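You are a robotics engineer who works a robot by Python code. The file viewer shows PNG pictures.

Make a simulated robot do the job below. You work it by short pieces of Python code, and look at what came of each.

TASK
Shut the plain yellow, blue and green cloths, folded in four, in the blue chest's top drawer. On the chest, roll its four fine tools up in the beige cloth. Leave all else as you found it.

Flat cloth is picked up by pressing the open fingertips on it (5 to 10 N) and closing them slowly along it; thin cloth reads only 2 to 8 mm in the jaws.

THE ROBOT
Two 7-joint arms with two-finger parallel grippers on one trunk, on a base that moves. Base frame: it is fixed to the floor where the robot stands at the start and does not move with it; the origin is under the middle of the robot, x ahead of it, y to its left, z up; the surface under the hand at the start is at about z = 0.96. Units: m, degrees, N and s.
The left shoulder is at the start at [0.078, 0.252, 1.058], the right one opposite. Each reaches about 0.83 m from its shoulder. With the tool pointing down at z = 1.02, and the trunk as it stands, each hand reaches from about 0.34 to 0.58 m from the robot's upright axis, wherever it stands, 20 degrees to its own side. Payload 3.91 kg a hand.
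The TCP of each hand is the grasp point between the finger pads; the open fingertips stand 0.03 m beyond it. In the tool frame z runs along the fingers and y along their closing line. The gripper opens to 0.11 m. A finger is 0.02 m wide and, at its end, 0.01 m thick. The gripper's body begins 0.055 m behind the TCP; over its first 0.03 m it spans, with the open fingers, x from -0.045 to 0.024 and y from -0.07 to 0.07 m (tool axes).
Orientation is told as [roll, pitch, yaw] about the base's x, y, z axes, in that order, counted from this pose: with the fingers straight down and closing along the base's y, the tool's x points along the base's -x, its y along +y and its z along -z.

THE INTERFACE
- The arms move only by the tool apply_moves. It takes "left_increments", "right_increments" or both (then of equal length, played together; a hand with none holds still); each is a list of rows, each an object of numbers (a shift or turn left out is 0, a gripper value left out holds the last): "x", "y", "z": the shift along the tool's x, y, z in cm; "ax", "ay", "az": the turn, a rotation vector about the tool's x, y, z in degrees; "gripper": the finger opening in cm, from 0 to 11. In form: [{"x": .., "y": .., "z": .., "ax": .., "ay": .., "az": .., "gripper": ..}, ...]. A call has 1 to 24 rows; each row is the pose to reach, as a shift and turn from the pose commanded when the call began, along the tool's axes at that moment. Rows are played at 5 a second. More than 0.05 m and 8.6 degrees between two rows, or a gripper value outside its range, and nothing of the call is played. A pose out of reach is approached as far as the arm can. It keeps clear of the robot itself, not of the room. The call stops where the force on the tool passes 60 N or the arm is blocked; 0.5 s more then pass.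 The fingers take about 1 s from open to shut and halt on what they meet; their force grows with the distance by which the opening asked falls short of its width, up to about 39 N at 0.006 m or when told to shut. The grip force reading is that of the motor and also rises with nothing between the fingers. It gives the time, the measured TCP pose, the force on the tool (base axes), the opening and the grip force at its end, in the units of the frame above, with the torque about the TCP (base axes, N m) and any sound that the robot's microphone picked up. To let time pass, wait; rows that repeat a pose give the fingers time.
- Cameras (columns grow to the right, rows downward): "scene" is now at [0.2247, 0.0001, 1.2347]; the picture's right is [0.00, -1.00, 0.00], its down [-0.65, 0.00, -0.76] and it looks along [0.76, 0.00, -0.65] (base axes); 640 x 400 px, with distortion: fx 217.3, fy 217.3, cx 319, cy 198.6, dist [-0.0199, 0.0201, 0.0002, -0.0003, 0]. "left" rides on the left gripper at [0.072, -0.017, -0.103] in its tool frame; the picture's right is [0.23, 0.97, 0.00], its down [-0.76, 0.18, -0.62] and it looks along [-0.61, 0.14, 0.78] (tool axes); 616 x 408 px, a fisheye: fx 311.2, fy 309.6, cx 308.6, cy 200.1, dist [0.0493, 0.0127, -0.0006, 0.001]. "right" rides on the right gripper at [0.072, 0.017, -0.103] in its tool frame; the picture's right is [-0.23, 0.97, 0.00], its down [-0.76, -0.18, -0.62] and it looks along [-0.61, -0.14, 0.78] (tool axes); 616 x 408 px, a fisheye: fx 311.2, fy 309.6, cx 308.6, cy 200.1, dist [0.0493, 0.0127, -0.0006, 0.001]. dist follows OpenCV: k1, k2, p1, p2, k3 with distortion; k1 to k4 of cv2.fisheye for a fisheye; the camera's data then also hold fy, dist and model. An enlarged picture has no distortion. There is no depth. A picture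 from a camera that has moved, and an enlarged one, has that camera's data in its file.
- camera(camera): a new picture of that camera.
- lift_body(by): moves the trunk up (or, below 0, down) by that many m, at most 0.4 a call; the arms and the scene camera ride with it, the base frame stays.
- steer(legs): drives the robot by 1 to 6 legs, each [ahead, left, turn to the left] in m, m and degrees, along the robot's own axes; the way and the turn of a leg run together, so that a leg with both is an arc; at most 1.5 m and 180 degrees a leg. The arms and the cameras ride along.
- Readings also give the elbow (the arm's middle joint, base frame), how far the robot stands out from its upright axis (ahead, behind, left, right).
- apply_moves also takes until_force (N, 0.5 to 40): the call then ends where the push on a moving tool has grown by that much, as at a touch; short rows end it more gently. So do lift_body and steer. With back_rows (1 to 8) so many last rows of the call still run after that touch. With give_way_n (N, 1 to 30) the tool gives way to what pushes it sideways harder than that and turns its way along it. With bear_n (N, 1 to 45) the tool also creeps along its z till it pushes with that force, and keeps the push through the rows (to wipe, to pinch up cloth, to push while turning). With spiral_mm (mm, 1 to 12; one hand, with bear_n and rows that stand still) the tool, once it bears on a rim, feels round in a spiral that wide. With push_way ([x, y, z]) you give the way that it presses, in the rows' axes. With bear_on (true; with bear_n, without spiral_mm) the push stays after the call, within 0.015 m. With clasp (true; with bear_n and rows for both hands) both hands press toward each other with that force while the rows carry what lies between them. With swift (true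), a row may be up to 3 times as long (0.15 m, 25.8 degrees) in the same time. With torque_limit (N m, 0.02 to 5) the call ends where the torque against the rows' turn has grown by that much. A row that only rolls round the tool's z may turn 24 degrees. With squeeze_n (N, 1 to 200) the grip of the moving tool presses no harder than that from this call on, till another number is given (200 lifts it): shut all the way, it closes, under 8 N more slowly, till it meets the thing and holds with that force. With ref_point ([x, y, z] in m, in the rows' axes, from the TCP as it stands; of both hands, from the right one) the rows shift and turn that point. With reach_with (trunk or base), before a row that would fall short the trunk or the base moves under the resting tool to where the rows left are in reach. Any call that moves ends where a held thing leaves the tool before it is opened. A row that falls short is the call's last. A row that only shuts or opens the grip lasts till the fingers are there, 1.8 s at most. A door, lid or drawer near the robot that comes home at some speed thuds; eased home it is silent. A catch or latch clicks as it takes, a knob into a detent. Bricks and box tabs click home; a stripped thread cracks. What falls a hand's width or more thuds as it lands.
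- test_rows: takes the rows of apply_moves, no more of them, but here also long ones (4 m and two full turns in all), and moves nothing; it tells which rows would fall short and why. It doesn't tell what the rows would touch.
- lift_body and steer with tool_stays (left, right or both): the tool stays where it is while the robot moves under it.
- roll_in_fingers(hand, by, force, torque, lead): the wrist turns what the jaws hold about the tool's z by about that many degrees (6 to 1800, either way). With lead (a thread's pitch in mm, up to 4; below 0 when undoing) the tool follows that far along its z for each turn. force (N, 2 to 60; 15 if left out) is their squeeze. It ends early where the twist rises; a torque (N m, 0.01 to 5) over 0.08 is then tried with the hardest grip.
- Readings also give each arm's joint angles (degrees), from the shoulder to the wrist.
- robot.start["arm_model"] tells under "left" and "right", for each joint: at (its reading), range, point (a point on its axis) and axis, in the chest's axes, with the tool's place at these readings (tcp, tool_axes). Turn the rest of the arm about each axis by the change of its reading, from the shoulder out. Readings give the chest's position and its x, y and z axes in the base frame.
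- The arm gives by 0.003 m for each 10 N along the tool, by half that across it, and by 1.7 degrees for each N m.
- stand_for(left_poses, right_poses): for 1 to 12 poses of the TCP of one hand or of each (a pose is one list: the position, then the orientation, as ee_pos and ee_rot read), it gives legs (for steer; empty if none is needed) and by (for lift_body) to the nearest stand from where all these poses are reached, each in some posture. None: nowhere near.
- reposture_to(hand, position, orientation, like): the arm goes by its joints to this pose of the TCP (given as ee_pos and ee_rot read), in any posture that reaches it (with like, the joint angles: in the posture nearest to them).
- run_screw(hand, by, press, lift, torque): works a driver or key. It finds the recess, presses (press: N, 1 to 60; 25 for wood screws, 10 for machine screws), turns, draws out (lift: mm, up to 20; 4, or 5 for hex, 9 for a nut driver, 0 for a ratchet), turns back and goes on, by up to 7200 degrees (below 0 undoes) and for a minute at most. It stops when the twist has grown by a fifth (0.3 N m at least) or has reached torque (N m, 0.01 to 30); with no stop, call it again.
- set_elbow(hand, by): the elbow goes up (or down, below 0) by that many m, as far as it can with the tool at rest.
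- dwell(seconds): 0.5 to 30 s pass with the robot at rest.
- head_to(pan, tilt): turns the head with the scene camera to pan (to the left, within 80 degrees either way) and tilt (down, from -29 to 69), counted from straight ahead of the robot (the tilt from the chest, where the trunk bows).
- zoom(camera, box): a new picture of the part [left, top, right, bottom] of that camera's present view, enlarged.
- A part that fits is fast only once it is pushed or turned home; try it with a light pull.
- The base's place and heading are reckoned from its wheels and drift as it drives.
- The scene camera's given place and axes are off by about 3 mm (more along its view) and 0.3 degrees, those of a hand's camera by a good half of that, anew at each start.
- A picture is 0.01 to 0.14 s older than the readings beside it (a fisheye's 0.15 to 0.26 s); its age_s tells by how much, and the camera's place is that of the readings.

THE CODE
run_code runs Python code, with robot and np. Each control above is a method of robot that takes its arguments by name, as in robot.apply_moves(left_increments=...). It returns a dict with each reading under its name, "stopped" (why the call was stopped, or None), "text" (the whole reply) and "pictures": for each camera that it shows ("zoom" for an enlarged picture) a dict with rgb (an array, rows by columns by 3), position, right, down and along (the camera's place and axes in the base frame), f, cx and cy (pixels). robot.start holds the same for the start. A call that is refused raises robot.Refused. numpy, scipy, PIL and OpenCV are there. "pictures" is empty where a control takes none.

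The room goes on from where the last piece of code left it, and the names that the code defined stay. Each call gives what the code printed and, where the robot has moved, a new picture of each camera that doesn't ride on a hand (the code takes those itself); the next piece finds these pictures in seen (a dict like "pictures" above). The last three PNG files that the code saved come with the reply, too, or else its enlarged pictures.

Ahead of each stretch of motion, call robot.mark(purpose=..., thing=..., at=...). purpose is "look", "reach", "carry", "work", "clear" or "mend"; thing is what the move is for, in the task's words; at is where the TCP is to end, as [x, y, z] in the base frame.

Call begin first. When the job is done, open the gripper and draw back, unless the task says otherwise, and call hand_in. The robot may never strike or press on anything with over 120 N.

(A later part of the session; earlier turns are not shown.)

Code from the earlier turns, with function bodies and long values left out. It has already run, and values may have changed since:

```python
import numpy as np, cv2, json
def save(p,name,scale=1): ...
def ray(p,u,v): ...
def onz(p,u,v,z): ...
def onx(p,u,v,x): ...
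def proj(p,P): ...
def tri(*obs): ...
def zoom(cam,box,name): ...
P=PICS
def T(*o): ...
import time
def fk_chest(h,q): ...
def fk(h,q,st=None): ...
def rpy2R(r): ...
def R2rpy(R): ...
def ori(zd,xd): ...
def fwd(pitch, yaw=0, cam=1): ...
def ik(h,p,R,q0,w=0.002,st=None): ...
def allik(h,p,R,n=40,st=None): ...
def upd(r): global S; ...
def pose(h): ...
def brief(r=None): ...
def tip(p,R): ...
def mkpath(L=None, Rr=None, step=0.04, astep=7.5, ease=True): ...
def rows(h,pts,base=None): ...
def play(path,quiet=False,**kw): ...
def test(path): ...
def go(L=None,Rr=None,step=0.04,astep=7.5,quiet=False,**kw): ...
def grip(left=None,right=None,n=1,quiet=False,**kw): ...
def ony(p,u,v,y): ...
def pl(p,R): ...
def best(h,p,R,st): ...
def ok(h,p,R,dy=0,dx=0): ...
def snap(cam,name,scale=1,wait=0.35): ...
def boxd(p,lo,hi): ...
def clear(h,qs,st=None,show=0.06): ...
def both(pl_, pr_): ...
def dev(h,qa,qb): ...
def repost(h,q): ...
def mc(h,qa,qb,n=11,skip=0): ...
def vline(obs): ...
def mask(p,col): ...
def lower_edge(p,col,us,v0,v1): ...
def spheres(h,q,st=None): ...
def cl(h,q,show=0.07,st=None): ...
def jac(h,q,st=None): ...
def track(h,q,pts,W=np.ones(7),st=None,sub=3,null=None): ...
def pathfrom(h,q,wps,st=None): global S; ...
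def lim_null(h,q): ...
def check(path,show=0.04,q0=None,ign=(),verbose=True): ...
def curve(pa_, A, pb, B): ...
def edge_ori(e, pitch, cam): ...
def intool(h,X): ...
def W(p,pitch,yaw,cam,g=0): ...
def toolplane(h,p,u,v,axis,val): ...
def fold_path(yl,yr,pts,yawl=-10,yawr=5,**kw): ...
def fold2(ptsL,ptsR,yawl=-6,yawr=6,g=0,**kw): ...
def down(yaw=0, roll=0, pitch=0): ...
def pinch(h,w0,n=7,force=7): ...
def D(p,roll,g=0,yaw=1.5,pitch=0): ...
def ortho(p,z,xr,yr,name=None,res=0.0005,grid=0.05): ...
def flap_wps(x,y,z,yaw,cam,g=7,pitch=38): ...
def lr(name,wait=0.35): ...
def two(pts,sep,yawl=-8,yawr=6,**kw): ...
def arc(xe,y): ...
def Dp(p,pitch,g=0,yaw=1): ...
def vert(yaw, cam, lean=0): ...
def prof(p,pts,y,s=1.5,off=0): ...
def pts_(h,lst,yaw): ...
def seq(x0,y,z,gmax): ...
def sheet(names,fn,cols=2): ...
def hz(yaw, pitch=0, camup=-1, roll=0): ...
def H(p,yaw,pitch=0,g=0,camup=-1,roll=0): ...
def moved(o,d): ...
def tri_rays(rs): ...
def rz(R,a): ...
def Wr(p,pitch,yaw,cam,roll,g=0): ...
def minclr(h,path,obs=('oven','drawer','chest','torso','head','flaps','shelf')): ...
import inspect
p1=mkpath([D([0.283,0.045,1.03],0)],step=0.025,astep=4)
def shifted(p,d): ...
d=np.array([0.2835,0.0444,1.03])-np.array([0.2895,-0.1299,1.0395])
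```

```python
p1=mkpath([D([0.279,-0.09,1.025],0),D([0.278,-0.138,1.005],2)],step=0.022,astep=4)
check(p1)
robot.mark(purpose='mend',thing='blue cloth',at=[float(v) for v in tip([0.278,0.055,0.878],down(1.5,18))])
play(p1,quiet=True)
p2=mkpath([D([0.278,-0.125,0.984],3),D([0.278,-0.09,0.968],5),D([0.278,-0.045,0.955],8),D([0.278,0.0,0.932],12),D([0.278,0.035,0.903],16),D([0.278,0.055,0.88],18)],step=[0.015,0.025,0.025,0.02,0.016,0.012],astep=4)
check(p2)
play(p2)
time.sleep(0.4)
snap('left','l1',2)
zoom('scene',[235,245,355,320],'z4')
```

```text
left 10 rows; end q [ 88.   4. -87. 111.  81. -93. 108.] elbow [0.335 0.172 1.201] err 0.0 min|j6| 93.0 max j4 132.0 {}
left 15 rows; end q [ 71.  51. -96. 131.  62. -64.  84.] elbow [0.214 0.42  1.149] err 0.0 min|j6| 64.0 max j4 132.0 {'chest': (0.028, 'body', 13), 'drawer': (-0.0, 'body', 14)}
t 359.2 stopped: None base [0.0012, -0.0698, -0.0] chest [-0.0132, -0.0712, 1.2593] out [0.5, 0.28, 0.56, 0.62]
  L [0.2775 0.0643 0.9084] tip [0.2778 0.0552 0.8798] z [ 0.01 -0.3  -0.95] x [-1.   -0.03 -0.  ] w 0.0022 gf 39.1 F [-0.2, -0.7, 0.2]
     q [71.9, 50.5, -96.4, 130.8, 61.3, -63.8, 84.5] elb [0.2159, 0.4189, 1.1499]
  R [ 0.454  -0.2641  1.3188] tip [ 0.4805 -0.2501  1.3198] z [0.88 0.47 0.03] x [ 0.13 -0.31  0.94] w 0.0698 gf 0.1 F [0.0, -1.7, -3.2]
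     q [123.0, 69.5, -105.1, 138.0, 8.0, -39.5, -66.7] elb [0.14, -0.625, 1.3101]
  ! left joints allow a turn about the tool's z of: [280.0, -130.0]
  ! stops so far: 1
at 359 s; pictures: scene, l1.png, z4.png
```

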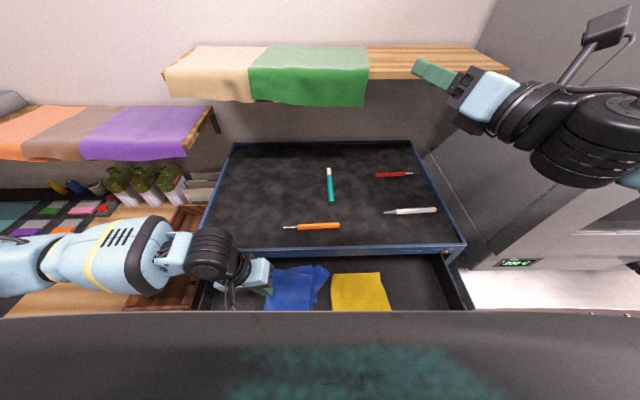

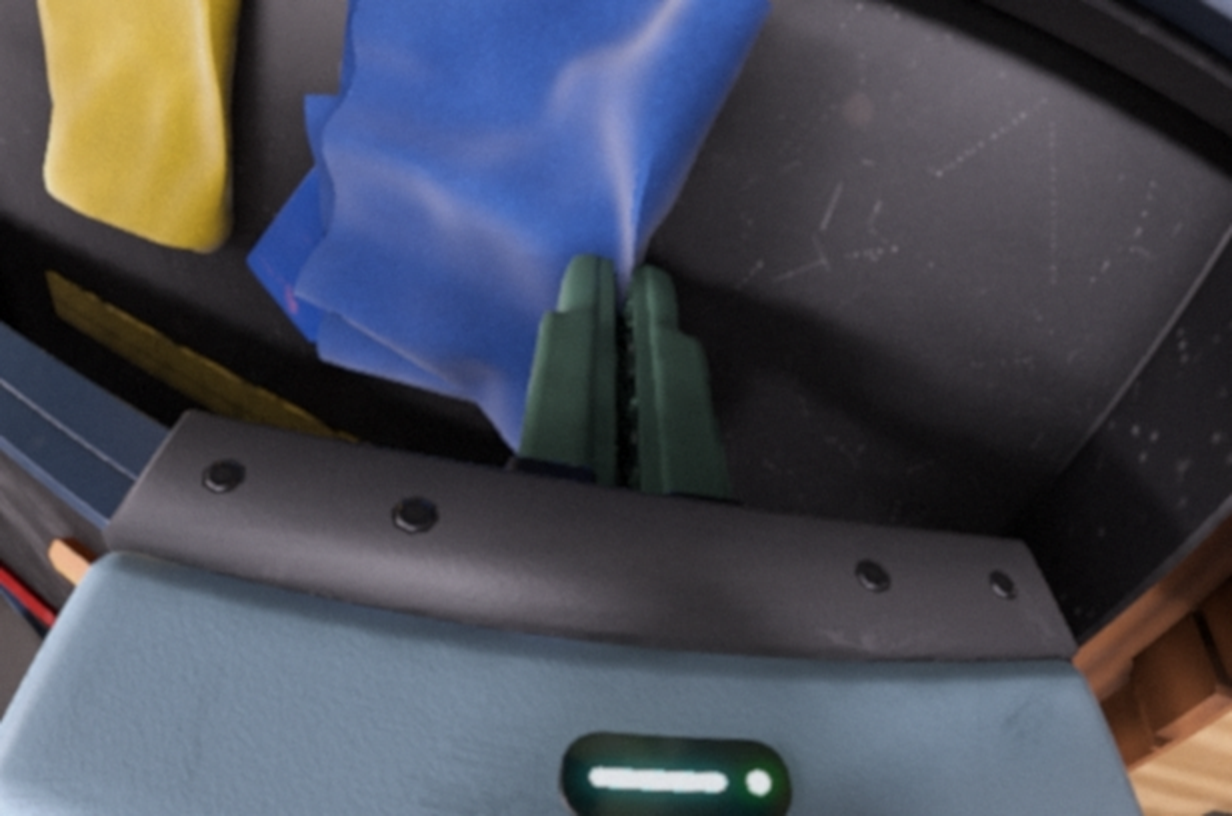

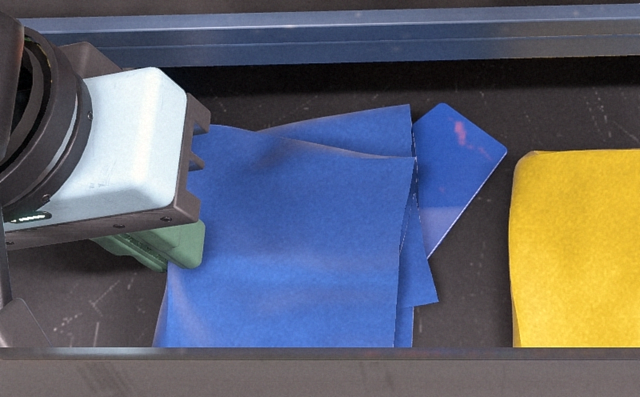

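```python
for nm,(u,v,z) in {'far bottom':(409,105,0.856),'far top':(415,157,0.866),'inner corner':(437,302,0.856),'bottom edge':(413,345,0.853),'top edge':(394,345,0.864),'crest far':(210,126,0.875)}.items():
    print(nm,onz(P['z4'],u,v,z).round(3))
print(T(('z4',409,105,1),('l1',318,357,2)),T(('z4',415,157,1),('l1',296,297,2)),T(('z4',437,302,1),('l1',305,97,2)))
print('top of left pic',onz(P['l1'],175,0,0.86),onz(P['l1'],385,3,0.875))
zoom('scene',[290,280,340,312],'z5')
zoom('left',[120,0,300,120],'z6')
```

```text
far bottom [ 0.366 -0.05   0.856]
far top [ 0.334 -0.054  0.866]
inner corner [ 0.267 -0.066  0.856]
bottom edge [ 0.248 -0.055  0.853]
top edge [ 0.246 -0.046  0.864]
crest far [0.346 0.051 0.875]
(array([ 0.3595, -0.0526,  0.8624]), [0.004, 0.004]) (array([ 0.3289, -0.0558,  0.8696]), [0.0031, 0.0031]) (array([ 0.2635, -0.0664,  0.8543]), [0.0035, 0.0035])
top of left pic [ 0.2261 -0.0456  0.86  ] [0.2027 0.0665 0.875 ]
at 359 s; pictures: z5.png, z6.png
```

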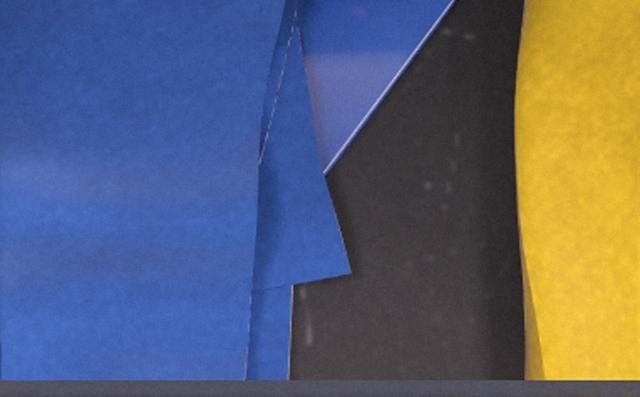

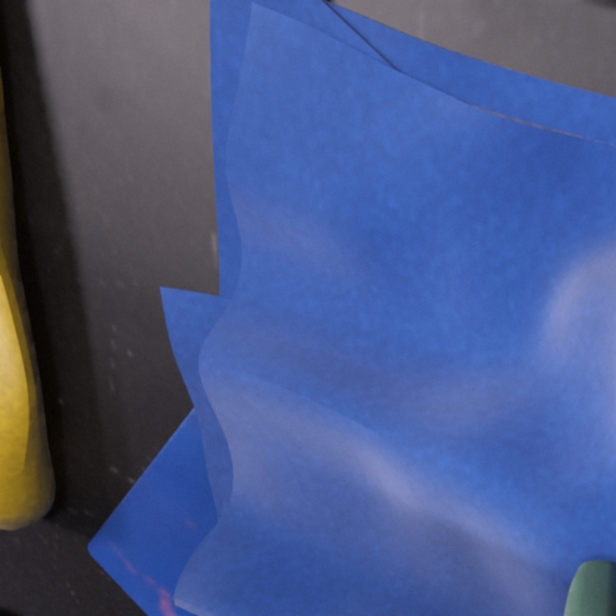

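```python
zoom('left',[130,0,400,30],'z7')
print(onz(P['z6'],253,5,0.862),onz(P['z6'],161,288,0.855))
```

```text
[ 0.2091 -0.0357  0.862 ] [ 0.2593 -0.0647  0.855 ]
at 359 s; pictures: z7.png
```

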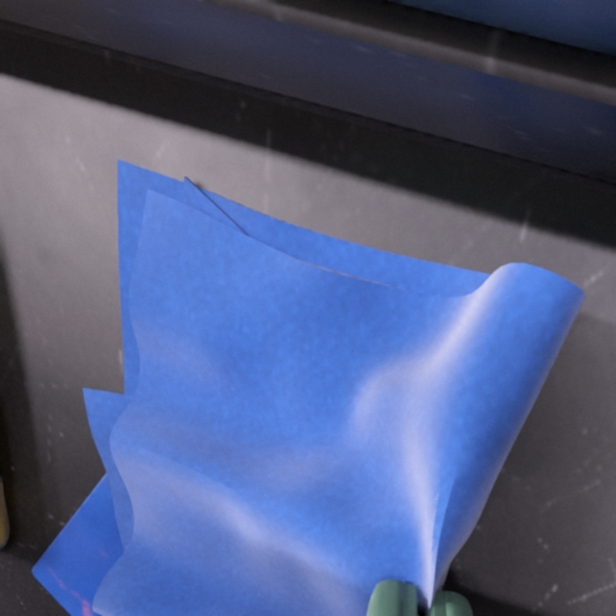

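```python
for nm,(u,v,z) in {'bottom':(119,160,0.852),'top':(148,190,0.862),'second':(186,177,0.858),'third':(84,388,0.855),'crest near':(550,275,0.88)}.items():
    print(nm,onz(P['z7'],u,v,z).round(3))
print('far bottom L',onz(P['l1'],159,178,0.858).round(3),'far top',onz(P['l1'],148,148,0.866).round(3))
```

```text
bottom [ 0.206 -0.051  0.852]
top [ 0.209 -0.036  0.862]
second [ 0.205 -0.029  0.858]
third [ 0.259 -0.064  0.855]
crest near [0.201 0.06  0.88 ]
far bottom L [ 0.359 -0.057  0.858] far top [ 0.328 -0.059  0.866]
at 359 s; pictures: none, as the robot has not moved
```

```python
p3=mkpath([D([0.278,0.058,0.874],19,0)],step=0.01)
robot.mark(purpose='clear',thing='blue cloth',at=[float(v) for v in tip([0.28,0.09,0.99],down(1.5,15))])
play(p3,quiet=True)
grip(left=1.6,n=2,quiet=True)
p4=mkpath([D([0.278,0.07,0.905],19,1.6),D([0.28,0.085,0.99],15,3)],step=[0.015,0.03])
check(p4)
play(p4)
time.sleep(0.4)
snap('left','l1',2)
zoom('scene',[235,245,355,320],'z4')
zoom('scene',[150,30,390,130],'z5')
```

```text
left 7 rows; end q [ 85.  57. -88. 139.  80. -74.  84.] elbow [0.209 0.443 1.212] err 0.0 min|j6| 62.0 max j4 139.0 {'chest': (0.028, 'body', 0), 'drawer': (-0.003, 'body', 0)}
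t 367.0 stopped: None base [0.0012, -0.0698, -0.0] chest [-0.0137, -0.0713, 1.2597] out [0.5, 0.28, 0.58, 0.62]
  L [0.2799 0.0933 1.019 ] tip [0.2801 0.0853 0.9901] z [ 0.01 -0.27 -0.96] x [-1.   -0.03 -0.  ] w 0.0282 gf 0.0 F [-0.2, -0.5, -0.1]
     q [85.0, 57.2, -88.2, 139.3, 80.2, -74.0, 83.5] elb [0.2071, 0.4443, 1.212]
  R [ 0.4542 -0.2642  1.3185] tip [ 0.4807 -0.2502  1.3195] z [0.88 0.47 0.03] x [ 0.13 -0.31  0.94] w 0.0698 gf 0.0 F [-0.2, -1.6, -3.4]
     q [122.8, 69.5, -105.1, 137.9, 7.8, -39.5, -66.6] elb [0.14, -0.625, 1.3101]
  ! left joints allow a turn about the tool's z of: [250.0, -90.0]
  ! stops so far: 1
at 367 s; pictures: scene, l1.png, z4.png, z5.png
```

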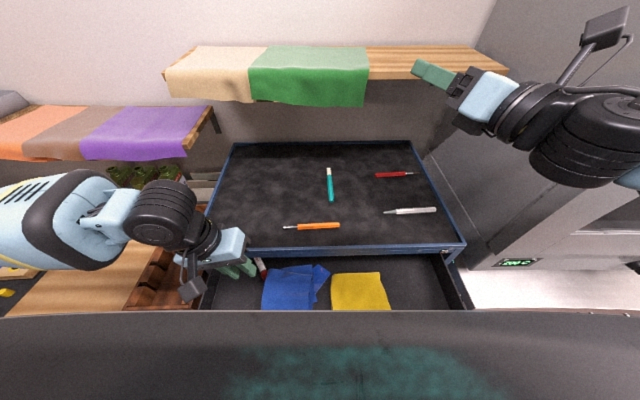

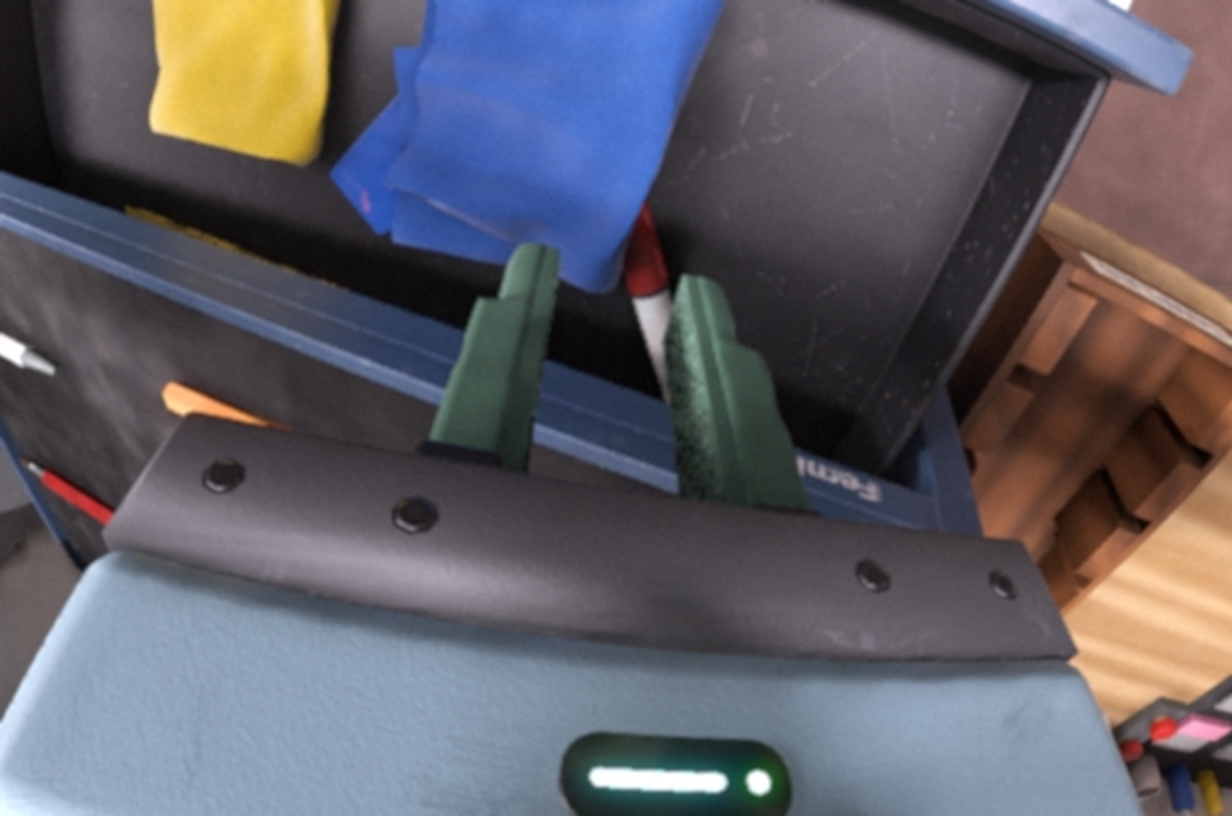

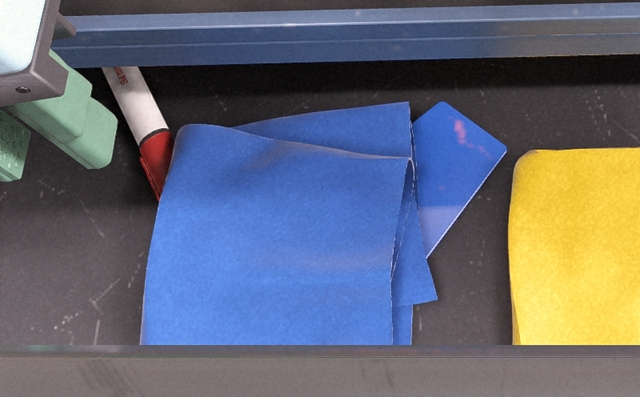

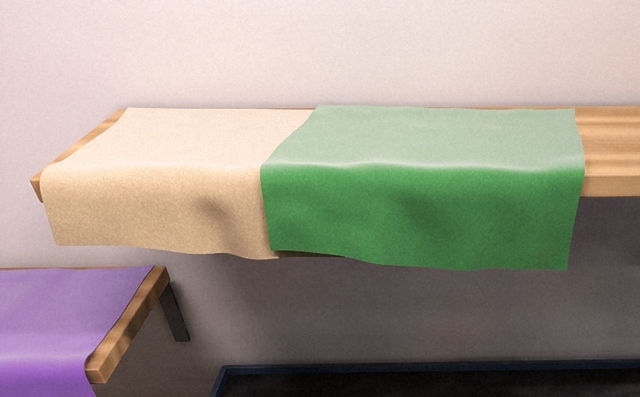

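```python
zoom('scene',[235,60,385,125],'zg')
zoom('right',[180,60,400,220],'zr')
```

```text
at 367 s; pictures: zg.png, zr.png
```

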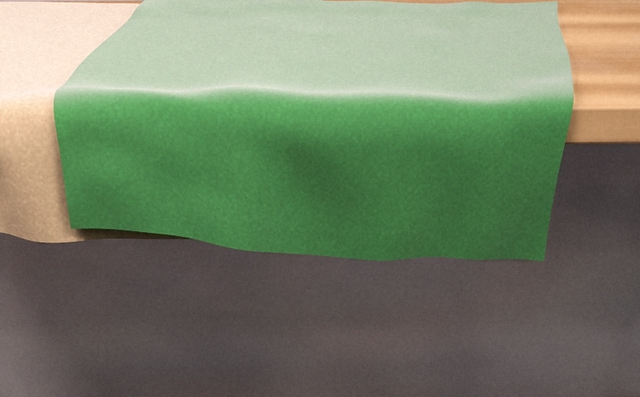

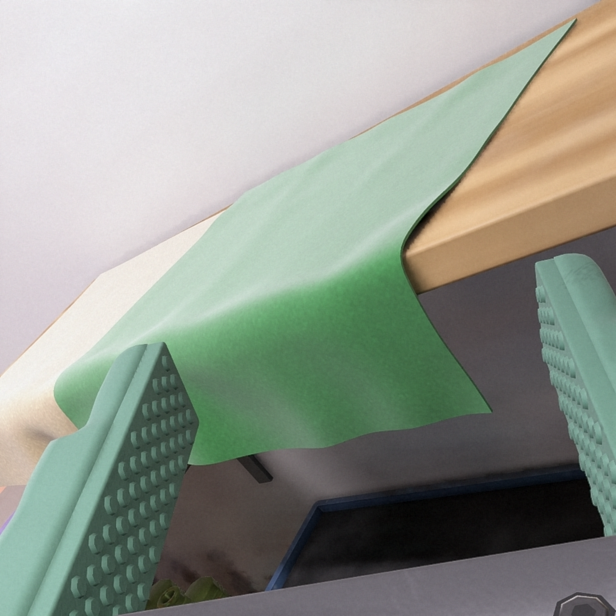

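```python
print('corner R',T(('zg',544,261,1),('zr',492,412,1)))
A=[(510,259),(480,258),(440,257),(400,260),(370,260),(340,256),(300,253),(260,250),(230,247)]
B=[(492,412),(460,415),(430,427),(380,431),(330,445),(290,450),(240,456),(200,465),(185,464)]
print(curve(P['zg'],A,P['zr'],B).round(4))
print('beige end',onx(P['zg'],190,239,0.592),'green left corner',onx(P['zg'],71,228,0.58))
print('back corner',T(('z5',574,109,1),('zr',577,19,1)))
```

```text
corner R (array([ 0.5985, -0.173 ,  1.2048]), [0.0021, 0.0021])
[[ 0.6121 -0.157   1.1973  0.    ]
 [ 0.6045 -0.1388  1.2015  0.    ]
 [ 0.6057 -0.1164  1.2014  0.    ]
 [ 0.6151 -0.0944  1.1954  0.    ]
 [ 0.609  -0.0771  1.1982  0.    ]
 [ 0.6008 -0.0603  1.2043  0.    ]
 [ 0.5993 -0.0382  1.2067  0.    ]
 [ 0.5984 -0.0162  1.2087  0.    ]
 [ 0.5926 -0.0007  1.213   0.    ]]
beige end [0.592  0.0204 1.2176] green left corner [0.58   0.0795 1.2286]
back corner (array([ 0.783 , -0.1941,  1.2833]), [0.002, 0.002])
at 367 s; pictures: none, as the robot has not moved
```

```python
import linecache
ks=[k for k in linecache.cache if k.startswith('<') or 'piece' in k or 'code' in k.split('/')[-1]]
print(len(ks),ks[:5],ks[-3:])
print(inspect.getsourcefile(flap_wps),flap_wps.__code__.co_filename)
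```

```text
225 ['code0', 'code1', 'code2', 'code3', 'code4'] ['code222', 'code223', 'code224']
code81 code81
at 367 s; pictures: none, as the robot has not moved
```

```python
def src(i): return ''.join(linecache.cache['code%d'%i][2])
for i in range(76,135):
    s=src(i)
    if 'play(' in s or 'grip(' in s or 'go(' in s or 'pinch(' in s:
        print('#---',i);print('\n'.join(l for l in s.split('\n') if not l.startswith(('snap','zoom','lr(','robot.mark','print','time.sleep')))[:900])
```

```text
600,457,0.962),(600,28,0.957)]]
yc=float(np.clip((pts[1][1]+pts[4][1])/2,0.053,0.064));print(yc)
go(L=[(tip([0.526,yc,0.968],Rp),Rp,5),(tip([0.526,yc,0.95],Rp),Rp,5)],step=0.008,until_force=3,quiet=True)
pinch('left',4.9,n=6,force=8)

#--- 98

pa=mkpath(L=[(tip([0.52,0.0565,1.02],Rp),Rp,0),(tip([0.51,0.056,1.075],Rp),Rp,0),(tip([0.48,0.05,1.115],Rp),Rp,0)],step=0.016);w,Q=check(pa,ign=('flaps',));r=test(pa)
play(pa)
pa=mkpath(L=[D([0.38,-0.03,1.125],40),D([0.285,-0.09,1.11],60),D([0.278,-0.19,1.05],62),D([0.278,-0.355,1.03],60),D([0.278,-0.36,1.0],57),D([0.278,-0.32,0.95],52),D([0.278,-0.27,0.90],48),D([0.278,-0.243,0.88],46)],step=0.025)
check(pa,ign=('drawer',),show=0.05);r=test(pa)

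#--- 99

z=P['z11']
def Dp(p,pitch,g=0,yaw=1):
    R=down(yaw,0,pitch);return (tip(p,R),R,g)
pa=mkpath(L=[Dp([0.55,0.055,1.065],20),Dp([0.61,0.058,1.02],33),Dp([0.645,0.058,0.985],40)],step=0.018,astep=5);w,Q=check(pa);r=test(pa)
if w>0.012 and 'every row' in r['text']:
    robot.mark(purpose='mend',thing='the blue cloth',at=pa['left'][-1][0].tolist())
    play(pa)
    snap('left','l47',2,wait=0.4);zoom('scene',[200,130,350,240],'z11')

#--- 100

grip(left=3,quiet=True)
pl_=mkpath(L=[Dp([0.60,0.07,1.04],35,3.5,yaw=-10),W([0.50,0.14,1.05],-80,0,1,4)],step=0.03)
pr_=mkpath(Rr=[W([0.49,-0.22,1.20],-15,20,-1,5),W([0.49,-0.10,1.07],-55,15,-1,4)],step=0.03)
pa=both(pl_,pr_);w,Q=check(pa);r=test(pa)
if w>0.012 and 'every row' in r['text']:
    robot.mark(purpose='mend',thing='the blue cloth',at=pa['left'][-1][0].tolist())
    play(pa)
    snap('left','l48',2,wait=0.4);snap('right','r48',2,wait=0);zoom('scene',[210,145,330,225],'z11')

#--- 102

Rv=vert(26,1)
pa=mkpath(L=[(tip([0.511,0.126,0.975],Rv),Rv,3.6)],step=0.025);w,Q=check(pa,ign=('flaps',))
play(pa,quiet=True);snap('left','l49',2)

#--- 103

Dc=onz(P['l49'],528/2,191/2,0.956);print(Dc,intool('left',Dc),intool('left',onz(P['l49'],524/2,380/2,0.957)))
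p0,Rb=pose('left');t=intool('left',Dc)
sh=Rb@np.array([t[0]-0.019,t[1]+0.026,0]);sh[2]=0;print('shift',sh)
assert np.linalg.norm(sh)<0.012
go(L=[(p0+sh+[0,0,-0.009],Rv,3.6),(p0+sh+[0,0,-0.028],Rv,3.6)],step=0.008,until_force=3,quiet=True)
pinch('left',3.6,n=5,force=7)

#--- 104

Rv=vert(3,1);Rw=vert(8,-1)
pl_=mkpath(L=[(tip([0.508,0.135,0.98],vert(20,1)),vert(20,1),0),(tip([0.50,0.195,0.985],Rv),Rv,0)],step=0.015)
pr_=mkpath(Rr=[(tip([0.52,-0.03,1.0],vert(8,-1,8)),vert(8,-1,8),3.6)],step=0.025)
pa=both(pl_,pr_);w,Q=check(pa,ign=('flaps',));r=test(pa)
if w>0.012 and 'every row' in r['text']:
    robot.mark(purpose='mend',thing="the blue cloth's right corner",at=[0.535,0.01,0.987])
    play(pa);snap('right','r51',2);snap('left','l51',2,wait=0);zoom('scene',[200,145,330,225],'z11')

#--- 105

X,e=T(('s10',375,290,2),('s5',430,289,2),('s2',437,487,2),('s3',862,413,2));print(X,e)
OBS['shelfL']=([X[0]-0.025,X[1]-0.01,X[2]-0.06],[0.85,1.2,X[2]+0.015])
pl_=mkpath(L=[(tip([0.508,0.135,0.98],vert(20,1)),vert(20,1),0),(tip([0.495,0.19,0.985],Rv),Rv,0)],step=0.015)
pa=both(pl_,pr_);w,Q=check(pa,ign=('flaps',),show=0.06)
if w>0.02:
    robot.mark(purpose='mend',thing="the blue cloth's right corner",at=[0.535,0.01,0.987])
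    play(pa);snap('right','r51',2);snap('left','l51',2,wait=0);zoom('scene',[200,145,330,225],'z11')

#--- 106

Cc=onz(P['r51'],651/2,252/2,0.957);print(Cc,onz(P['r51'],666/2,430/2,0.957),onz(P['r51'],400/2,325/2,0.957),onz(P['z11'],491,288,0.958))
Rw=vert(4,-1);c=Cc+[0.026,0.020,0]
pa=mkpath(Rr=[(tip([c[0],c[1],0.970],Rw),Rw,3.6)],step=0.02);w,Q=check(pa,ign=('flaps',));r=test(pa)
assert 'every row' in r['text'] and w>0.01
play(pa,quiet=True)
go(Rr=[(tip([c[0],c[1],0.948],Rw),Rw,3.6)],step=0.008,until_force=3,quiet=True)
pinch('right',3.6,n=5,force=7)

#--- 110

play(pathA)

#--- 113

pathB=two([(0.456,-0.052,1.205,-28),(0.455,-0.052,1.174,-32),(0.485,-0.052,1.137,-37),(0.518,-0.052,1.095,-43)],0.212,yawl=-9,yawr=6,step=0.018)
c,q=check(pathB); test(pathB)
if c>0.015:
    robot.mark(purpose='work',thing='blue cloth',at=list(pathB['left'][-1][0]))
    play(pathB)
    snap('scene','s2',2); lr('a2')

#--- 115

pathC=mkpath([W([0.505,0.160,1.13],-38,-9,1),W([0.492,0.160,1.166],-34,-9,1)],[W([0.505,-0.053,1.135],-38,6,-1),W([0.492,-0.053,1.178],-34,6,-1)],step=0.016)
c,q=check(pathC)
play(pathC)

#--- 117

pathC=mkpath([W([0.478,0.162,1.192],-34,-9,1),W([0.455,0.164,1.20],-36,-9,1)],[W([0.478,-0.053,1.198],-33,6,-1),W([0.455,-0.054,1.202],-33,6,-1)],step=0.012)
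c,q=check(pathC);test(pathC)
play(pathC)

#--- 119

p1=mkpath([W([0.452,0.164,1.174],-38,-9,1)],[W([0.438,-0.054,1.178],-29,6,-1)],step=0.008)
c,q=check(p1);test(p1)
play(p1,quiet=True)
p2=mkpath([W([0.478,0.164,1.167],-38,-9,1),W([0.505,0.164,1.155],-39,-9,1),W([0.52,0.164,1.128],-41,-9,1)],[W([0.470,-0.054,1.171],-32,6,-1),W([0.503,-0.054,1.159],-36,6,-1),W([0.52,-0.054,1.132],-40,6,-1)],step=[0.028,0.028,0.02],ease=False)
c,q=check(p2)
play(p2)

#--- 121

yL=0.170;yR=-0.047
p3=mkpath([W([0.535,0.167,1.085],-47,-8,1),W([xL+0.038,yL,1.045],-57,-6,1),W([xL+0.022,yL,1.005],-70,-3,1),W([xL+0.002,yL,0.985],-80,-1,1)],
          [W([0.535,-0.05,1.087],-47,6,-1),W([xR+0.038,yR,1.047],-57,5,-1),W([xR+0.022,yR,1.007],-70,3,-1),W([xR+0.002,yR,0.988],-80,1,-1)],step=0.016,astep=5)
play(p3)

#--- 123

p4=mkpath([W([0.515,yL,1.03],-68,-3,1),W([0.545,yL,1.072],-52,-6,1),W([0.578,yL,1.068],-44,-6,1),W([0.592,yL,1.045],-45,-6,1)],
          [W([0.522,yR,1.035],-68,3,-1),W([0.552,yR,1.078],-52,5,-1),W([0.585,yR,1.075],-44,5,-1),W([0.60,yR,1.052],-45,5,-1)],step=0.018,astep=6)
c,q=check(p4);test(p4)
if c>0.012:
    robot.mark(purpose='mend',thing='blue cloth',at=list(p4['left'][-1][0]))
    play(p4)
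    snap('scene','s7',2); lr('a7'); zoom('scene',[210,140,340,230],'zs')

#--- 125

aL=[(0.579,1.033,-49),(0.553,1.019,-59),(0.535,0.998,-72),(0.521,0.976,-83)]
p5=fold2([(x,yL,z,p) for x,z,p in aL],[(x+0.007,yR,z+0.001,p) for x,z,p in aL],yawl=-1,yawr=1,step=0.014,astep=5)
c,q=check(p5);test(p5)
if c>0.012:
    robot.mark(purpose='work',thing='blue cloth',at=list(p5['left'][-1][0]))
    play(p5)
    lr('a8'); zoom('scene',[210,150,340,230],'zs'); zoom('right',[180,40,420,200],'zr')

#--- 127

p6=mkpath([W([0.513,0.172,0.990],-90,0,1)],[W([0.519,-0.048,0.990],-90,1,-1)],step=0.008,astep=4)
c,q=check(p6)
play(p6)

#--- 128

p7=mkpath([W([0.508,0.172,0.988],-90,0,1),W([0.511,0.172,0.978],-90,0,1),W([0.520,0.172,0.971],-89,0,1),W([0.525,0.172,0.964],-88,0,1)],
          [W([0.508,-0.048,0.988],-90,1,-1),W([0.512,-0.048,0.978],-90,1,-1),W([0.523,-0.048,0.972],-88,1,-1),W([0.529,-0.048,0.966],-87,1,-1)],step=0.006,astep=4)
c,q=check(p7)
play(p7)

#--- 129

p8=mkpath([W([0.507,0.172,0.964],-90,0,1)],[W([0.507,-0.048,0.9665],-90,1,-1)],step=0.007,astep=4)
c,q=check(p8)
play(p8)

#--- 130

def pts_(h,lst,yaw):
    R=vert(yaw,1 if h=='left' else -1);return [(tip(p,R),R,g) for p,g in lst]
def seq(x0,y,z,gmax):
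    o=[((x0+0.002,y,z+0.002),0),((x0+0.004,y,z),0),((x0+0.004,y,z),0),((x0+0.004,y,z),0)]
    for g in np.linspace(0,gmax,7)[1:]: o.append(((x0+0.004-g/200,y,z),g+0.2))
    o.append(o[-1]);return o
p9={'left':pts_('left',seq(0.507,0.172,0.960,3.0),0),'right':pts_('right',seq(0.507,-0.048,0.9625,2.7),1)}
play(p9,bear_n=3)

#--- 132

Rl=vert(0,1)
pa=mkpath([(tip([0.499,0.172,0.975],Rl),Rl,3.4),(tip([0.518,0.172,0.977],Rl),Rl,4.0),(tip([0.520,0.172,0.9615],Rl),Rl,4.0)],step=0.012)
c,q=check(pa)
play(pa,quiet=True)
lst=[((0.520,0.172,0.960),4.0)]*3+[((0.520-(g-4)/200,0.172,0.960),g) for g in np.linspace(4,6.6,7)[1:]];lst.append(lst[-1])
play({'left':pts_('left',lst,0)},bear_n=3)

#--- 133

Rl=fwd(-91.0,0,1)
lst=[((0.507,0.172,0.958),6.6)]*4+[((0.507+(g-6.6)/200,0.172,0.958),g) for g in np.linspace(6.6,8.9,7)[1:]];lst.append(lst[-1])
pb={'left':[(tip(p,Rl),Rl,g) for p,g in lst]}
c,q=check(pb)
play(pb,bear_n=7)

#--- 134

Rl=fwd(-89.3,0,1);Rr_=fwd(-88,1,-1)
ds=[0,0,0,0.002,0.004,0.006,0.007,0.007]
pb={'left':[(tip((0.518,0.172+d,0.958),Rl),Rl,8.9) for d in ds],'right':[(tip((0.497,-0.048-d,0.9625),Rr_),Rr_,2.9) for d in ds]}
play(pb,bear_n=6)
at 367 s; pictures: none, as the robot has not moved
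```

```python
wl=flap_wps(0.598,-0.042,1.234,-10,1);wr=flap_wps(0.602,-0.154,1.231,6,-1)
rng=np.random.default_rng(0);best=[]
for k in range(70):
    t=[rng.uniform(0.44,0.54),rng.uniform(-0.24,-0.12),rng.uniform(1.18,1.34)]
    yaw=rng.uniform(0,40);pt=rng.uniform(-10,35);ro=rng.uniform(35,85)
    pa=mkpath(Rr=[H(t,yaw,pt,7,1,ro),wr[0]],step=0.035,astep=7.5)
    c,qs=minclr('right',pa)
    err=np.linalg.norm(fk('right',qs[-1])[0]-wr[0][0])
    best.append((round(float(c),3),len(qs),np.round(t,3).tolist(),round(yaw),round(pt),round(ro),round(err,4),qs[-1].round().tolist(),qs[:,3].max().round()))
best.sort(key=lambda b:-b[0])
for b in best[:10]: print(b)
pa=mkpath(Rr=[wr[0]],step=0.035);print('direct',minclr('right',pa)[0]);check(pa)
pl_=mkpath(L=[W([0.40,0.05,1.08],-35,-25,1,6),W([0.50,-0.015,1.15],12,-15,1,7),wl[0]],step=0.04,astep=8);check(pl_)
```

```text
(0.028, 15, [0.449, -0.171, 1.212], 32, 12, 84, np.float64(0.0), [67.0, 29.0, -88.0, 101.0, -70.0, -77.0, 20.0], np.float64(142.0))
(0.027, 14, [0.481, -0.131, 1.187], 33, 9, 76, np.float64(0.0), [65.0, 29.0, -85.0, 101.0, -72.0, -75.0, 19.0], np.float64(139.0))
(0.027, 16, [0.449, -0.239, 1.232], 40, 2, 77, np.float64(0.0), [65.0, 29.0, -85.0, 101.0, -72.0, -75.0, 19.0], np.float64(141.0))
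(0.025, 14, [0.482, -0.17, 1.2], 37, 21, 76, np.float64(0.0), [62.0, 29.0, -80.0, 101.0, -74.0, -72.0, 18.0], np.float64(138.0))
(0.024, 14, [0.499, -0.199, 1.243], 36, 0, 66, np.float64(0.0), [62.0, 29.0, -81.0, 101.0, -74.0, -72.0, 19.0], np.float64(138.0))
(0.022, 12, [0.504, -0.208, 1.187], 1, 27, 81, np.float64(0.0), [73.0, 29.0, -94.0, 101.0, -67.0, -81.0, 22.0], np.float64(139.0))
(0.022, 12, [0.474, -0.222, 1.252], 32, 0, 38, np.float64(0.0), [67.0, 29.0, -87.0, 101.0, -71.0, -77.0, 20.0], np.float64(139.0))
(0.022, 14, [0.441, -0.196, 1.193], 26, 2, 70, np.float64(0.0), [72.0, 29.0, -93.0, 101.0, -68.0, -81.0, 22.0], np.float64(142.0))
(0.022, 14, [0.458, -0.193, 1.19], 29, -6, 55, np.float64(0.0), [70.0, 29.0, -91.0, 101.0, -69.0, -79.0, 21.0], np.float64(142.0))
(0.021, 14, [0.514, -0.138, 1.202], 28, 27, 84, np.float64(0.0), [64.0, 29.0, -83.0, 101.0, -73.0, -74.0, 19.0], np.float64(138.0))
direct 0.01111473385846181
right 11 rows; end q [ 68.  29. -89. 101. -70. -77.  20.] elbow [ 0.271 -0.46   1.106] err 0.0 min|j6| 41.0 max j4 138.0 {'oven': (0.011, 'fore', 7), 'chest': (0.033, 'wrist', 10)}
left 27 rows; end q [  85.   21. -110.   98.  -58.  -91.   27.] elbow [0.317 0.273 1.175] err 0.0525 min|j6| 66.0 max j4 142.0 {'chest': (0.036, 'wrist', 26)}
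at 367 s; pictures: none, as the robot has not moved
```

```python
def perr(h,pa,qs): return max(np.linalg.norm(fk(h,q)[0]-pt[0]) for q,pt in zip(qs,pa[h]))
best=[]
for k in range(60):
    t=[rng.uniform(0.42,0.50),rng.uniform(-0.22,-0.10),rng.uniform(1.17,1.30)]
    yaw=rng.uniform(25,55);pt=rng.uniform(-5,25);ro=rng.uniform(55,95)
    pa=mkpath(Rr=[H(t,yaw,pt,7,1,ro),wr[0]],step=0.035,astep=7.5)
    c,qs=minclr('right',pa)
    best.append((round(float(c),3),len(qs),np.round(t,3).tolist(),round(yaw),round(pt),round(ro),round(float(perr('right',pa,qs)),4),qs[-1].round().tolist(),float(qs[:,3].max().round())))
best.sort(key=lambda b:-b[0])
for b in best[:6]: print(b)
best=[]
for k in range(50):
    t=[rng.uniform(0.40,0.52),rng.uniform(-0.05,0.10),rng.uniform(1.04,1.14)]
    yaw=rng.uniform(-70,-10);pt=rng.uniform(-60,-10)
    pa=mkpath(L=[W(t,pt,yaw,1,6),wl[0]],step=0.04,astep=8)
    c,qs=minclr('left',pa,obs=('drawer','chest','torso','head','flaps','shelf'))
    best.append((round(float(c),3),len(qs),np.round(t,3).tolist(),round(yaw),round(pt),round(float(perr('left',pa,qs)),4),qs[-1].round().tolist(),float(qs[:,3].max().round())))
best=[b for b in best if b[5]<0.002];best.sort(key=lambda b:(-min(b[0],0.03),b[1]))
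for b in best[:6]: print(b)
```

```text
(0.029, 13, [0.445, -0.175, 1.234], 39, 20, 62, 0.0, [65.0, 29.0, -84.0, 101.0, -72.0, -75.0, 19.0], 142.0)
(0.029, 14, [0.45, -0.191, 1.208], 38, 24, 73, 0.0, [65.0, 29.0, -84.0, 101.0, -72.0, -75.0, 19.0], 140.0)
(0.028, 15, [0.449, -0.151, 1.239], 36, 14, 82, 0.0, [65.0, 29.0, -85.0, 101.0, -72.0, -75.0, 20.0], 142.0)
(0.028, 17, [0.464, -0.147, 1.249], 36, 12, 94, 0.0, [64.0, 29.0, -83.0, 101.0, -73.0, -73.0, 19.0], 139.0)
(0.028, 13, [0.429, -0.14, 1.171], 30, 8, 70, 0.0281, [70.0, 29.0, -90.0, 101.0, -69.0, -79.0, 21.0], 142.0)
(0.028, 17, [0.43, -0.146, 1.205], 37, 0, 85, 0.0322, [68.0, 29.0, -89.0, 101.0, -70.0, -78.0, 20.0], 142.0)
(0.036, 25, [0.481, 0.006, 1.045], -12, -34, 0.0, [95.0, 16.0, -123.0, 98.0, -48.0, -100.0, 35.0], 138.0)
(0.036, 25, [0.51, -0.028, 1.049], -12, -27, 0.0, [100.0, 13.0, -130.0, 98.0, -42.0, -104.0, 39.0], 138.0)
(0.036, 26, [0.503, 0.043, 1.059], -29, -22, 0.0, [78.0, 23.0, -101.0, 98.0, -63.0, -84.0, 24.0], 139.0)
(0.036, 26, [0.469, 0.014, 1.065], -21, -28, 0.0, [90.0, 19.0, -116.0, 98.0, -53.0, -95.0, 30.0], 139.0)
(0.036, 26, [0.425, -0.03, 1.053], -15, -40, 0.0, [100.0, 13.0, -129.0, 98.0, -43.0, -104.0, 39.0], 139.0)
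(0.036, 26, [0.486, 0.056, 1.108], -19, -31, 0.0, [82.0, 22.0, -105.0, 98.0, -61.0, -88.0, 26.0], 139.0)
at 367 s; pictures: none, as the robot has not moved
```

```python
pl_=mkpath(L=[W([0.50,0.05,1.07],-24,-24,1,6),wl[0]],step=0.04,astep=8)
pr_=mkpath(Rr=[H([0.447,-0.178,1.232],39,20,7,1,63),wr[0]],step=0.035,astep=7.5)
pa=both(pl_,pr_);w,Q=check(pa,show=0.05);r=test(pa)
if w>0.018 and 'every row' in r['text']:
    robot.mark(purpose='reach',thing='the green cloth',at=wl[1][0].tolist())
    play(pa)
    lr('g1');zoom('scene',[235,60,385,125],'zg')
```

```text
left 26 rows; end q [  81.   22. -105.   98.  -61.  -87.   25.] elbow [0.31  0.278 1.157] err 0.0 min|j6| 56.0 max j4 139.0 {'chest': (0.036, 'wrist', 25)}
right 26 rows; end q [ 65.  29. -85. 101. -72. -75.  19.] elbow [ 0.264 -0.459  1.093] err 0.0 min|j6| 39.0 max j4 141.0 {'oven': (0.029, 'fore', 21), 'chest': (0.03, 'fore', 25)}
26 rows: every row is in reach
t 373.4 stopped: None base [0.0012, -0.0698, -0.0] chest [-0.0134, -0.0712, 1.2594] out [0.58, 0.28, 0.42, 0.45]
  L [ 0.5284 -0.0295  1.1713] tip [ 0.5517 -0.0335  1.1898] z [ 0.78 -0.13  0.62] x [ 0.17  0.99 -0.  ] w 0.0704 gf 0.1 F [1.6, -3.7, 0.7]
     q [81.9, 21.7, -105.4, 98.4, -60.2, -87.9, 25.4] elb [0.312, 0.277, 1.1601]
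  R [ 0.5309 -0.1614  1.1681] tip [ 0.5544 -0.159   1.1867] z [0.78 0.08 0.62] x [ 0.1  -0.99  0.  ] w 0.0698 gf 0.1 F [-0.3, -0.8, -3.7]
     q [64.7, 29.0, -84.1, 101.2, -72.4, -74.6, 19.1] elb [0.263, -0.458, 1.091]
  ! left joints allow a turn about the tool's z of: [220.0, -150.0]
  ! right joints allow a turn about the tool's z of: [150.0, -220.0]
  ! stops so far: 1
at 373 s; pictures: scene, lrg1.png, zg.png
```

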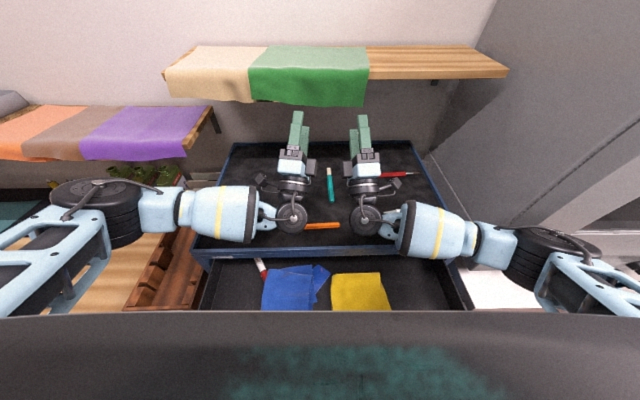

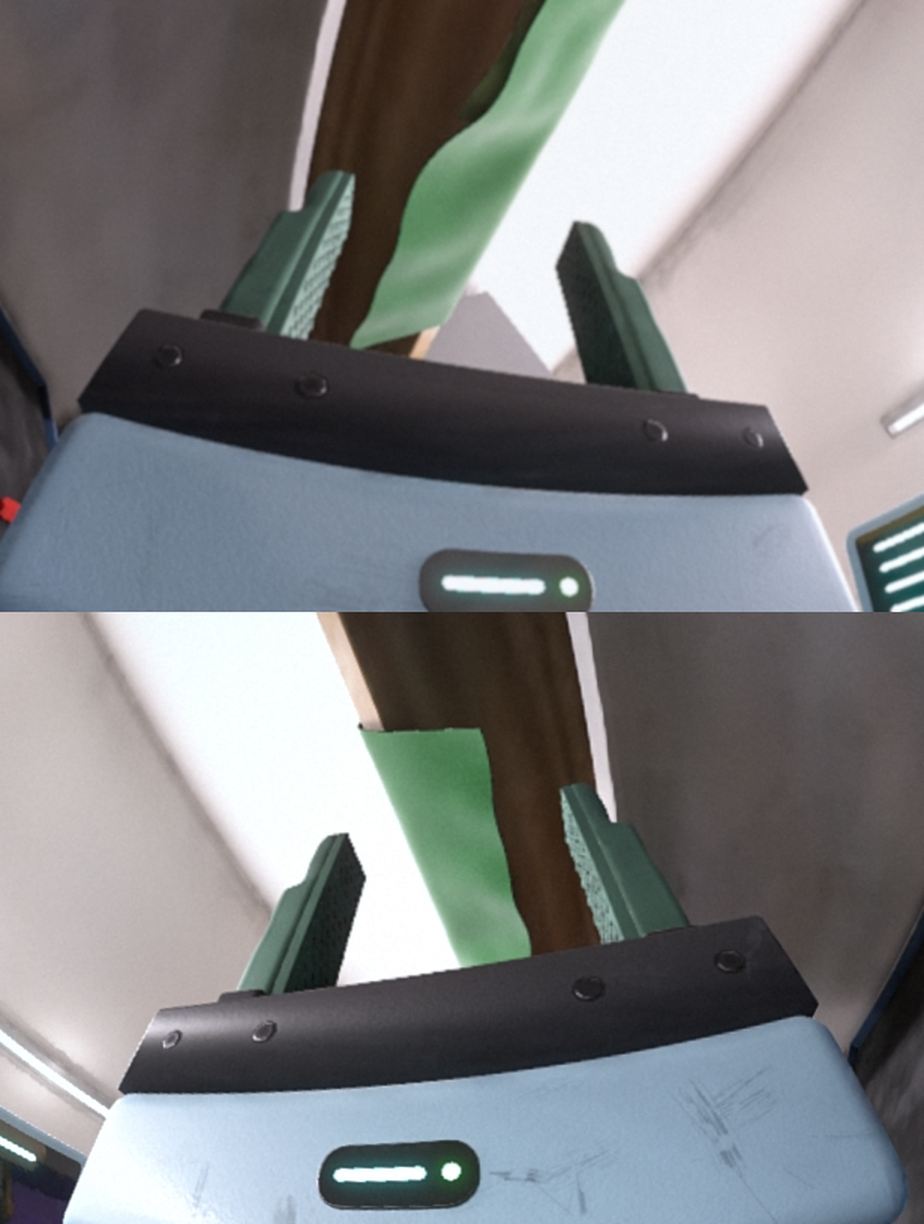

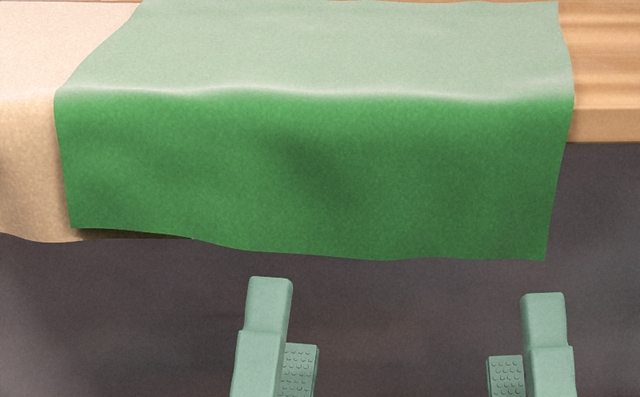

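```python
z=P['zg']
eb=lower_edge(z,'green',range(75,543,6),150,270)
def s15(L,off=0): return [((u+0.5)/1.5-0.5,(v-off+0.5)/1.5-0.5) for u,v in L]
print('R corner',T(('zg',544,261,1),('rg1',481,729-612,1.5)),' by L',T(('zg',544,261,1),('lg1',352,347,1.5)))
print(curve(P['rg1'],s15([(487,750),(491,775),(492,810),(500,840),(511,875),(513,900),(528,935)],612),z,eb).round(4))
print(curve(P['lg1'],s15([(540,5),(520,45),(505,85),(480,115),(455,137),(425,167),(408,200),(398,245),(380,285)]),z,eb).round(4))
print('beige corner',[ (onx(P['lg1'],462/1.5,108/1.5,x).round(3)) for x in (0.59,0.60,0.605)])
```

```text
R corner (array([ 0.598 , -0.1746,  1.2034]), [0.0014, 0.0014])  by L (array([ 0.6023, -0.1747,  1.2   ]), [0.0008, 0.0008])
[[ 0.5979 -0.1667  1.2041  0.    ]
 [ 0.5973 -0.1551  1.2052  0.0003]
 [ 0.5931 -0.1403  1.2066  0.0002]
 [ 0.5929 -0.1246  1.2071  0.0001]
 [ 0.5936 -0.1031  1.2075  0.0001]
 [ 0.5898 -0.0901  1.2075  0.0001]
 [ 0.5932 -0.0609  1.2075  0.    ]]
[[ 0.5877  0.0322  1.2217  0.0001]
 [ 0.5873  0.0164  1.2202  0.0001]
 [ 0.5838  0.0012  1.2173  0.0003]
 [ 0.5865 -0.0133  1.2141  0.0002]
 [ 0.5913 -0.0257  1.2109  0.0003]
 [ 0.5975 -0.0442  1.2068  0.0002]
 [ 0.5986 -0.0623  1.2047  0.0003]
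 [ 0.5955 -0.0866  1.2046  0.0001]
 [ 0.5997 -0.119   1.2049  0.0001]]
beige corner [array([ 0.59 , -0.012,  1.208]), array([ 0.6  , -0.018,  1.217]), array([ 0.605, -0.021,  1.222])]
at 373 s; pictures: none, as the robot has not moved
```

```python
wl=flap_wps(0.598,-0.046,1.234,-10,1);wr=flap_wps(0.600,-0.153,1.232,6,-1)
pa=mkpath([wl[1]],[wr[1]],step=0.02);w,Q=check(pa)
assert w>0.012
play(pa,quiet=True)
go([W([0.601,-0.046,1.233],38,-10,1,3),W([0.601,-0.046,1.234],38,-10,1,1.5)],[W([0.600,-0.153,1.231],38,6,-1,3),W([0.600,-0.153,1.232],38,6,-1,1.5)],step=0.004,quiet=True)
grip(left=0,right=0)
lr('g2');zoom('scene',[235,60,385,125],'zg')
```

```text
left 5 rows; end q [  86.   19. -102.   91.  -56.  -81.   28.] elbow [0.322 0.26  1.181] err 0.0 min|j6| 81.0 max j4 97.0 {}
right 5 rows; end q [ 70.  26. -81.  95. -68. -69.  21.] elbow [ 0.284 -0.443  1.113] err 0.0 min|j6| 69.0 max j4 100.0 {'oven': (0.032, 'upper', 4), 'chest': (0.033, 'fore', 0)}
  hands (0.032, 'body', 'body', 4)
t 376.6 stopped: None base [0.0012, -0.0698, -0.0] chest [-0.0135, -0.071, 1.26] out [0.61, 0.28, 0.4, 0.44]
  L [ 0.5776 -0.0419  1.2153] tip [ 0.6009 -0.0461  1.2337] z [ 0.78 -0.14  0.61] x [0.17 0.99 0.01] w 0.0019 gf 38.9 F [1.7, -3.9, 0.9]
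     q [85.7, 18.9, -101.2, 90.5, -55.9, -79.9, 27.4] elb [0.3221, 0.261, 1.1828]
  R [ 0.5771 -0.1565  1.2134] tip [ 0.6007 -0.1539  1.2318] z [0.79 0.09 0.61] x [ 0.11 -0.99 -0.  ] w 0.0019 gf 38.3 F [-0.5, -0.5, -3.9]
     q [70.5, 26.6, -81.2, 95.4, -66.6, -68.6, 20.2] elb [0.2839, -0.4451, 1.1179]
  ! left joints allow a turn about the tool's z of: [230.0, -150.0]
  ! right joints allow a turn about the tool's z of: [160.0, -230.0]
  ! stops so far: 1
at 377 s; pictures: scene, lrg2.png, zg.png
```

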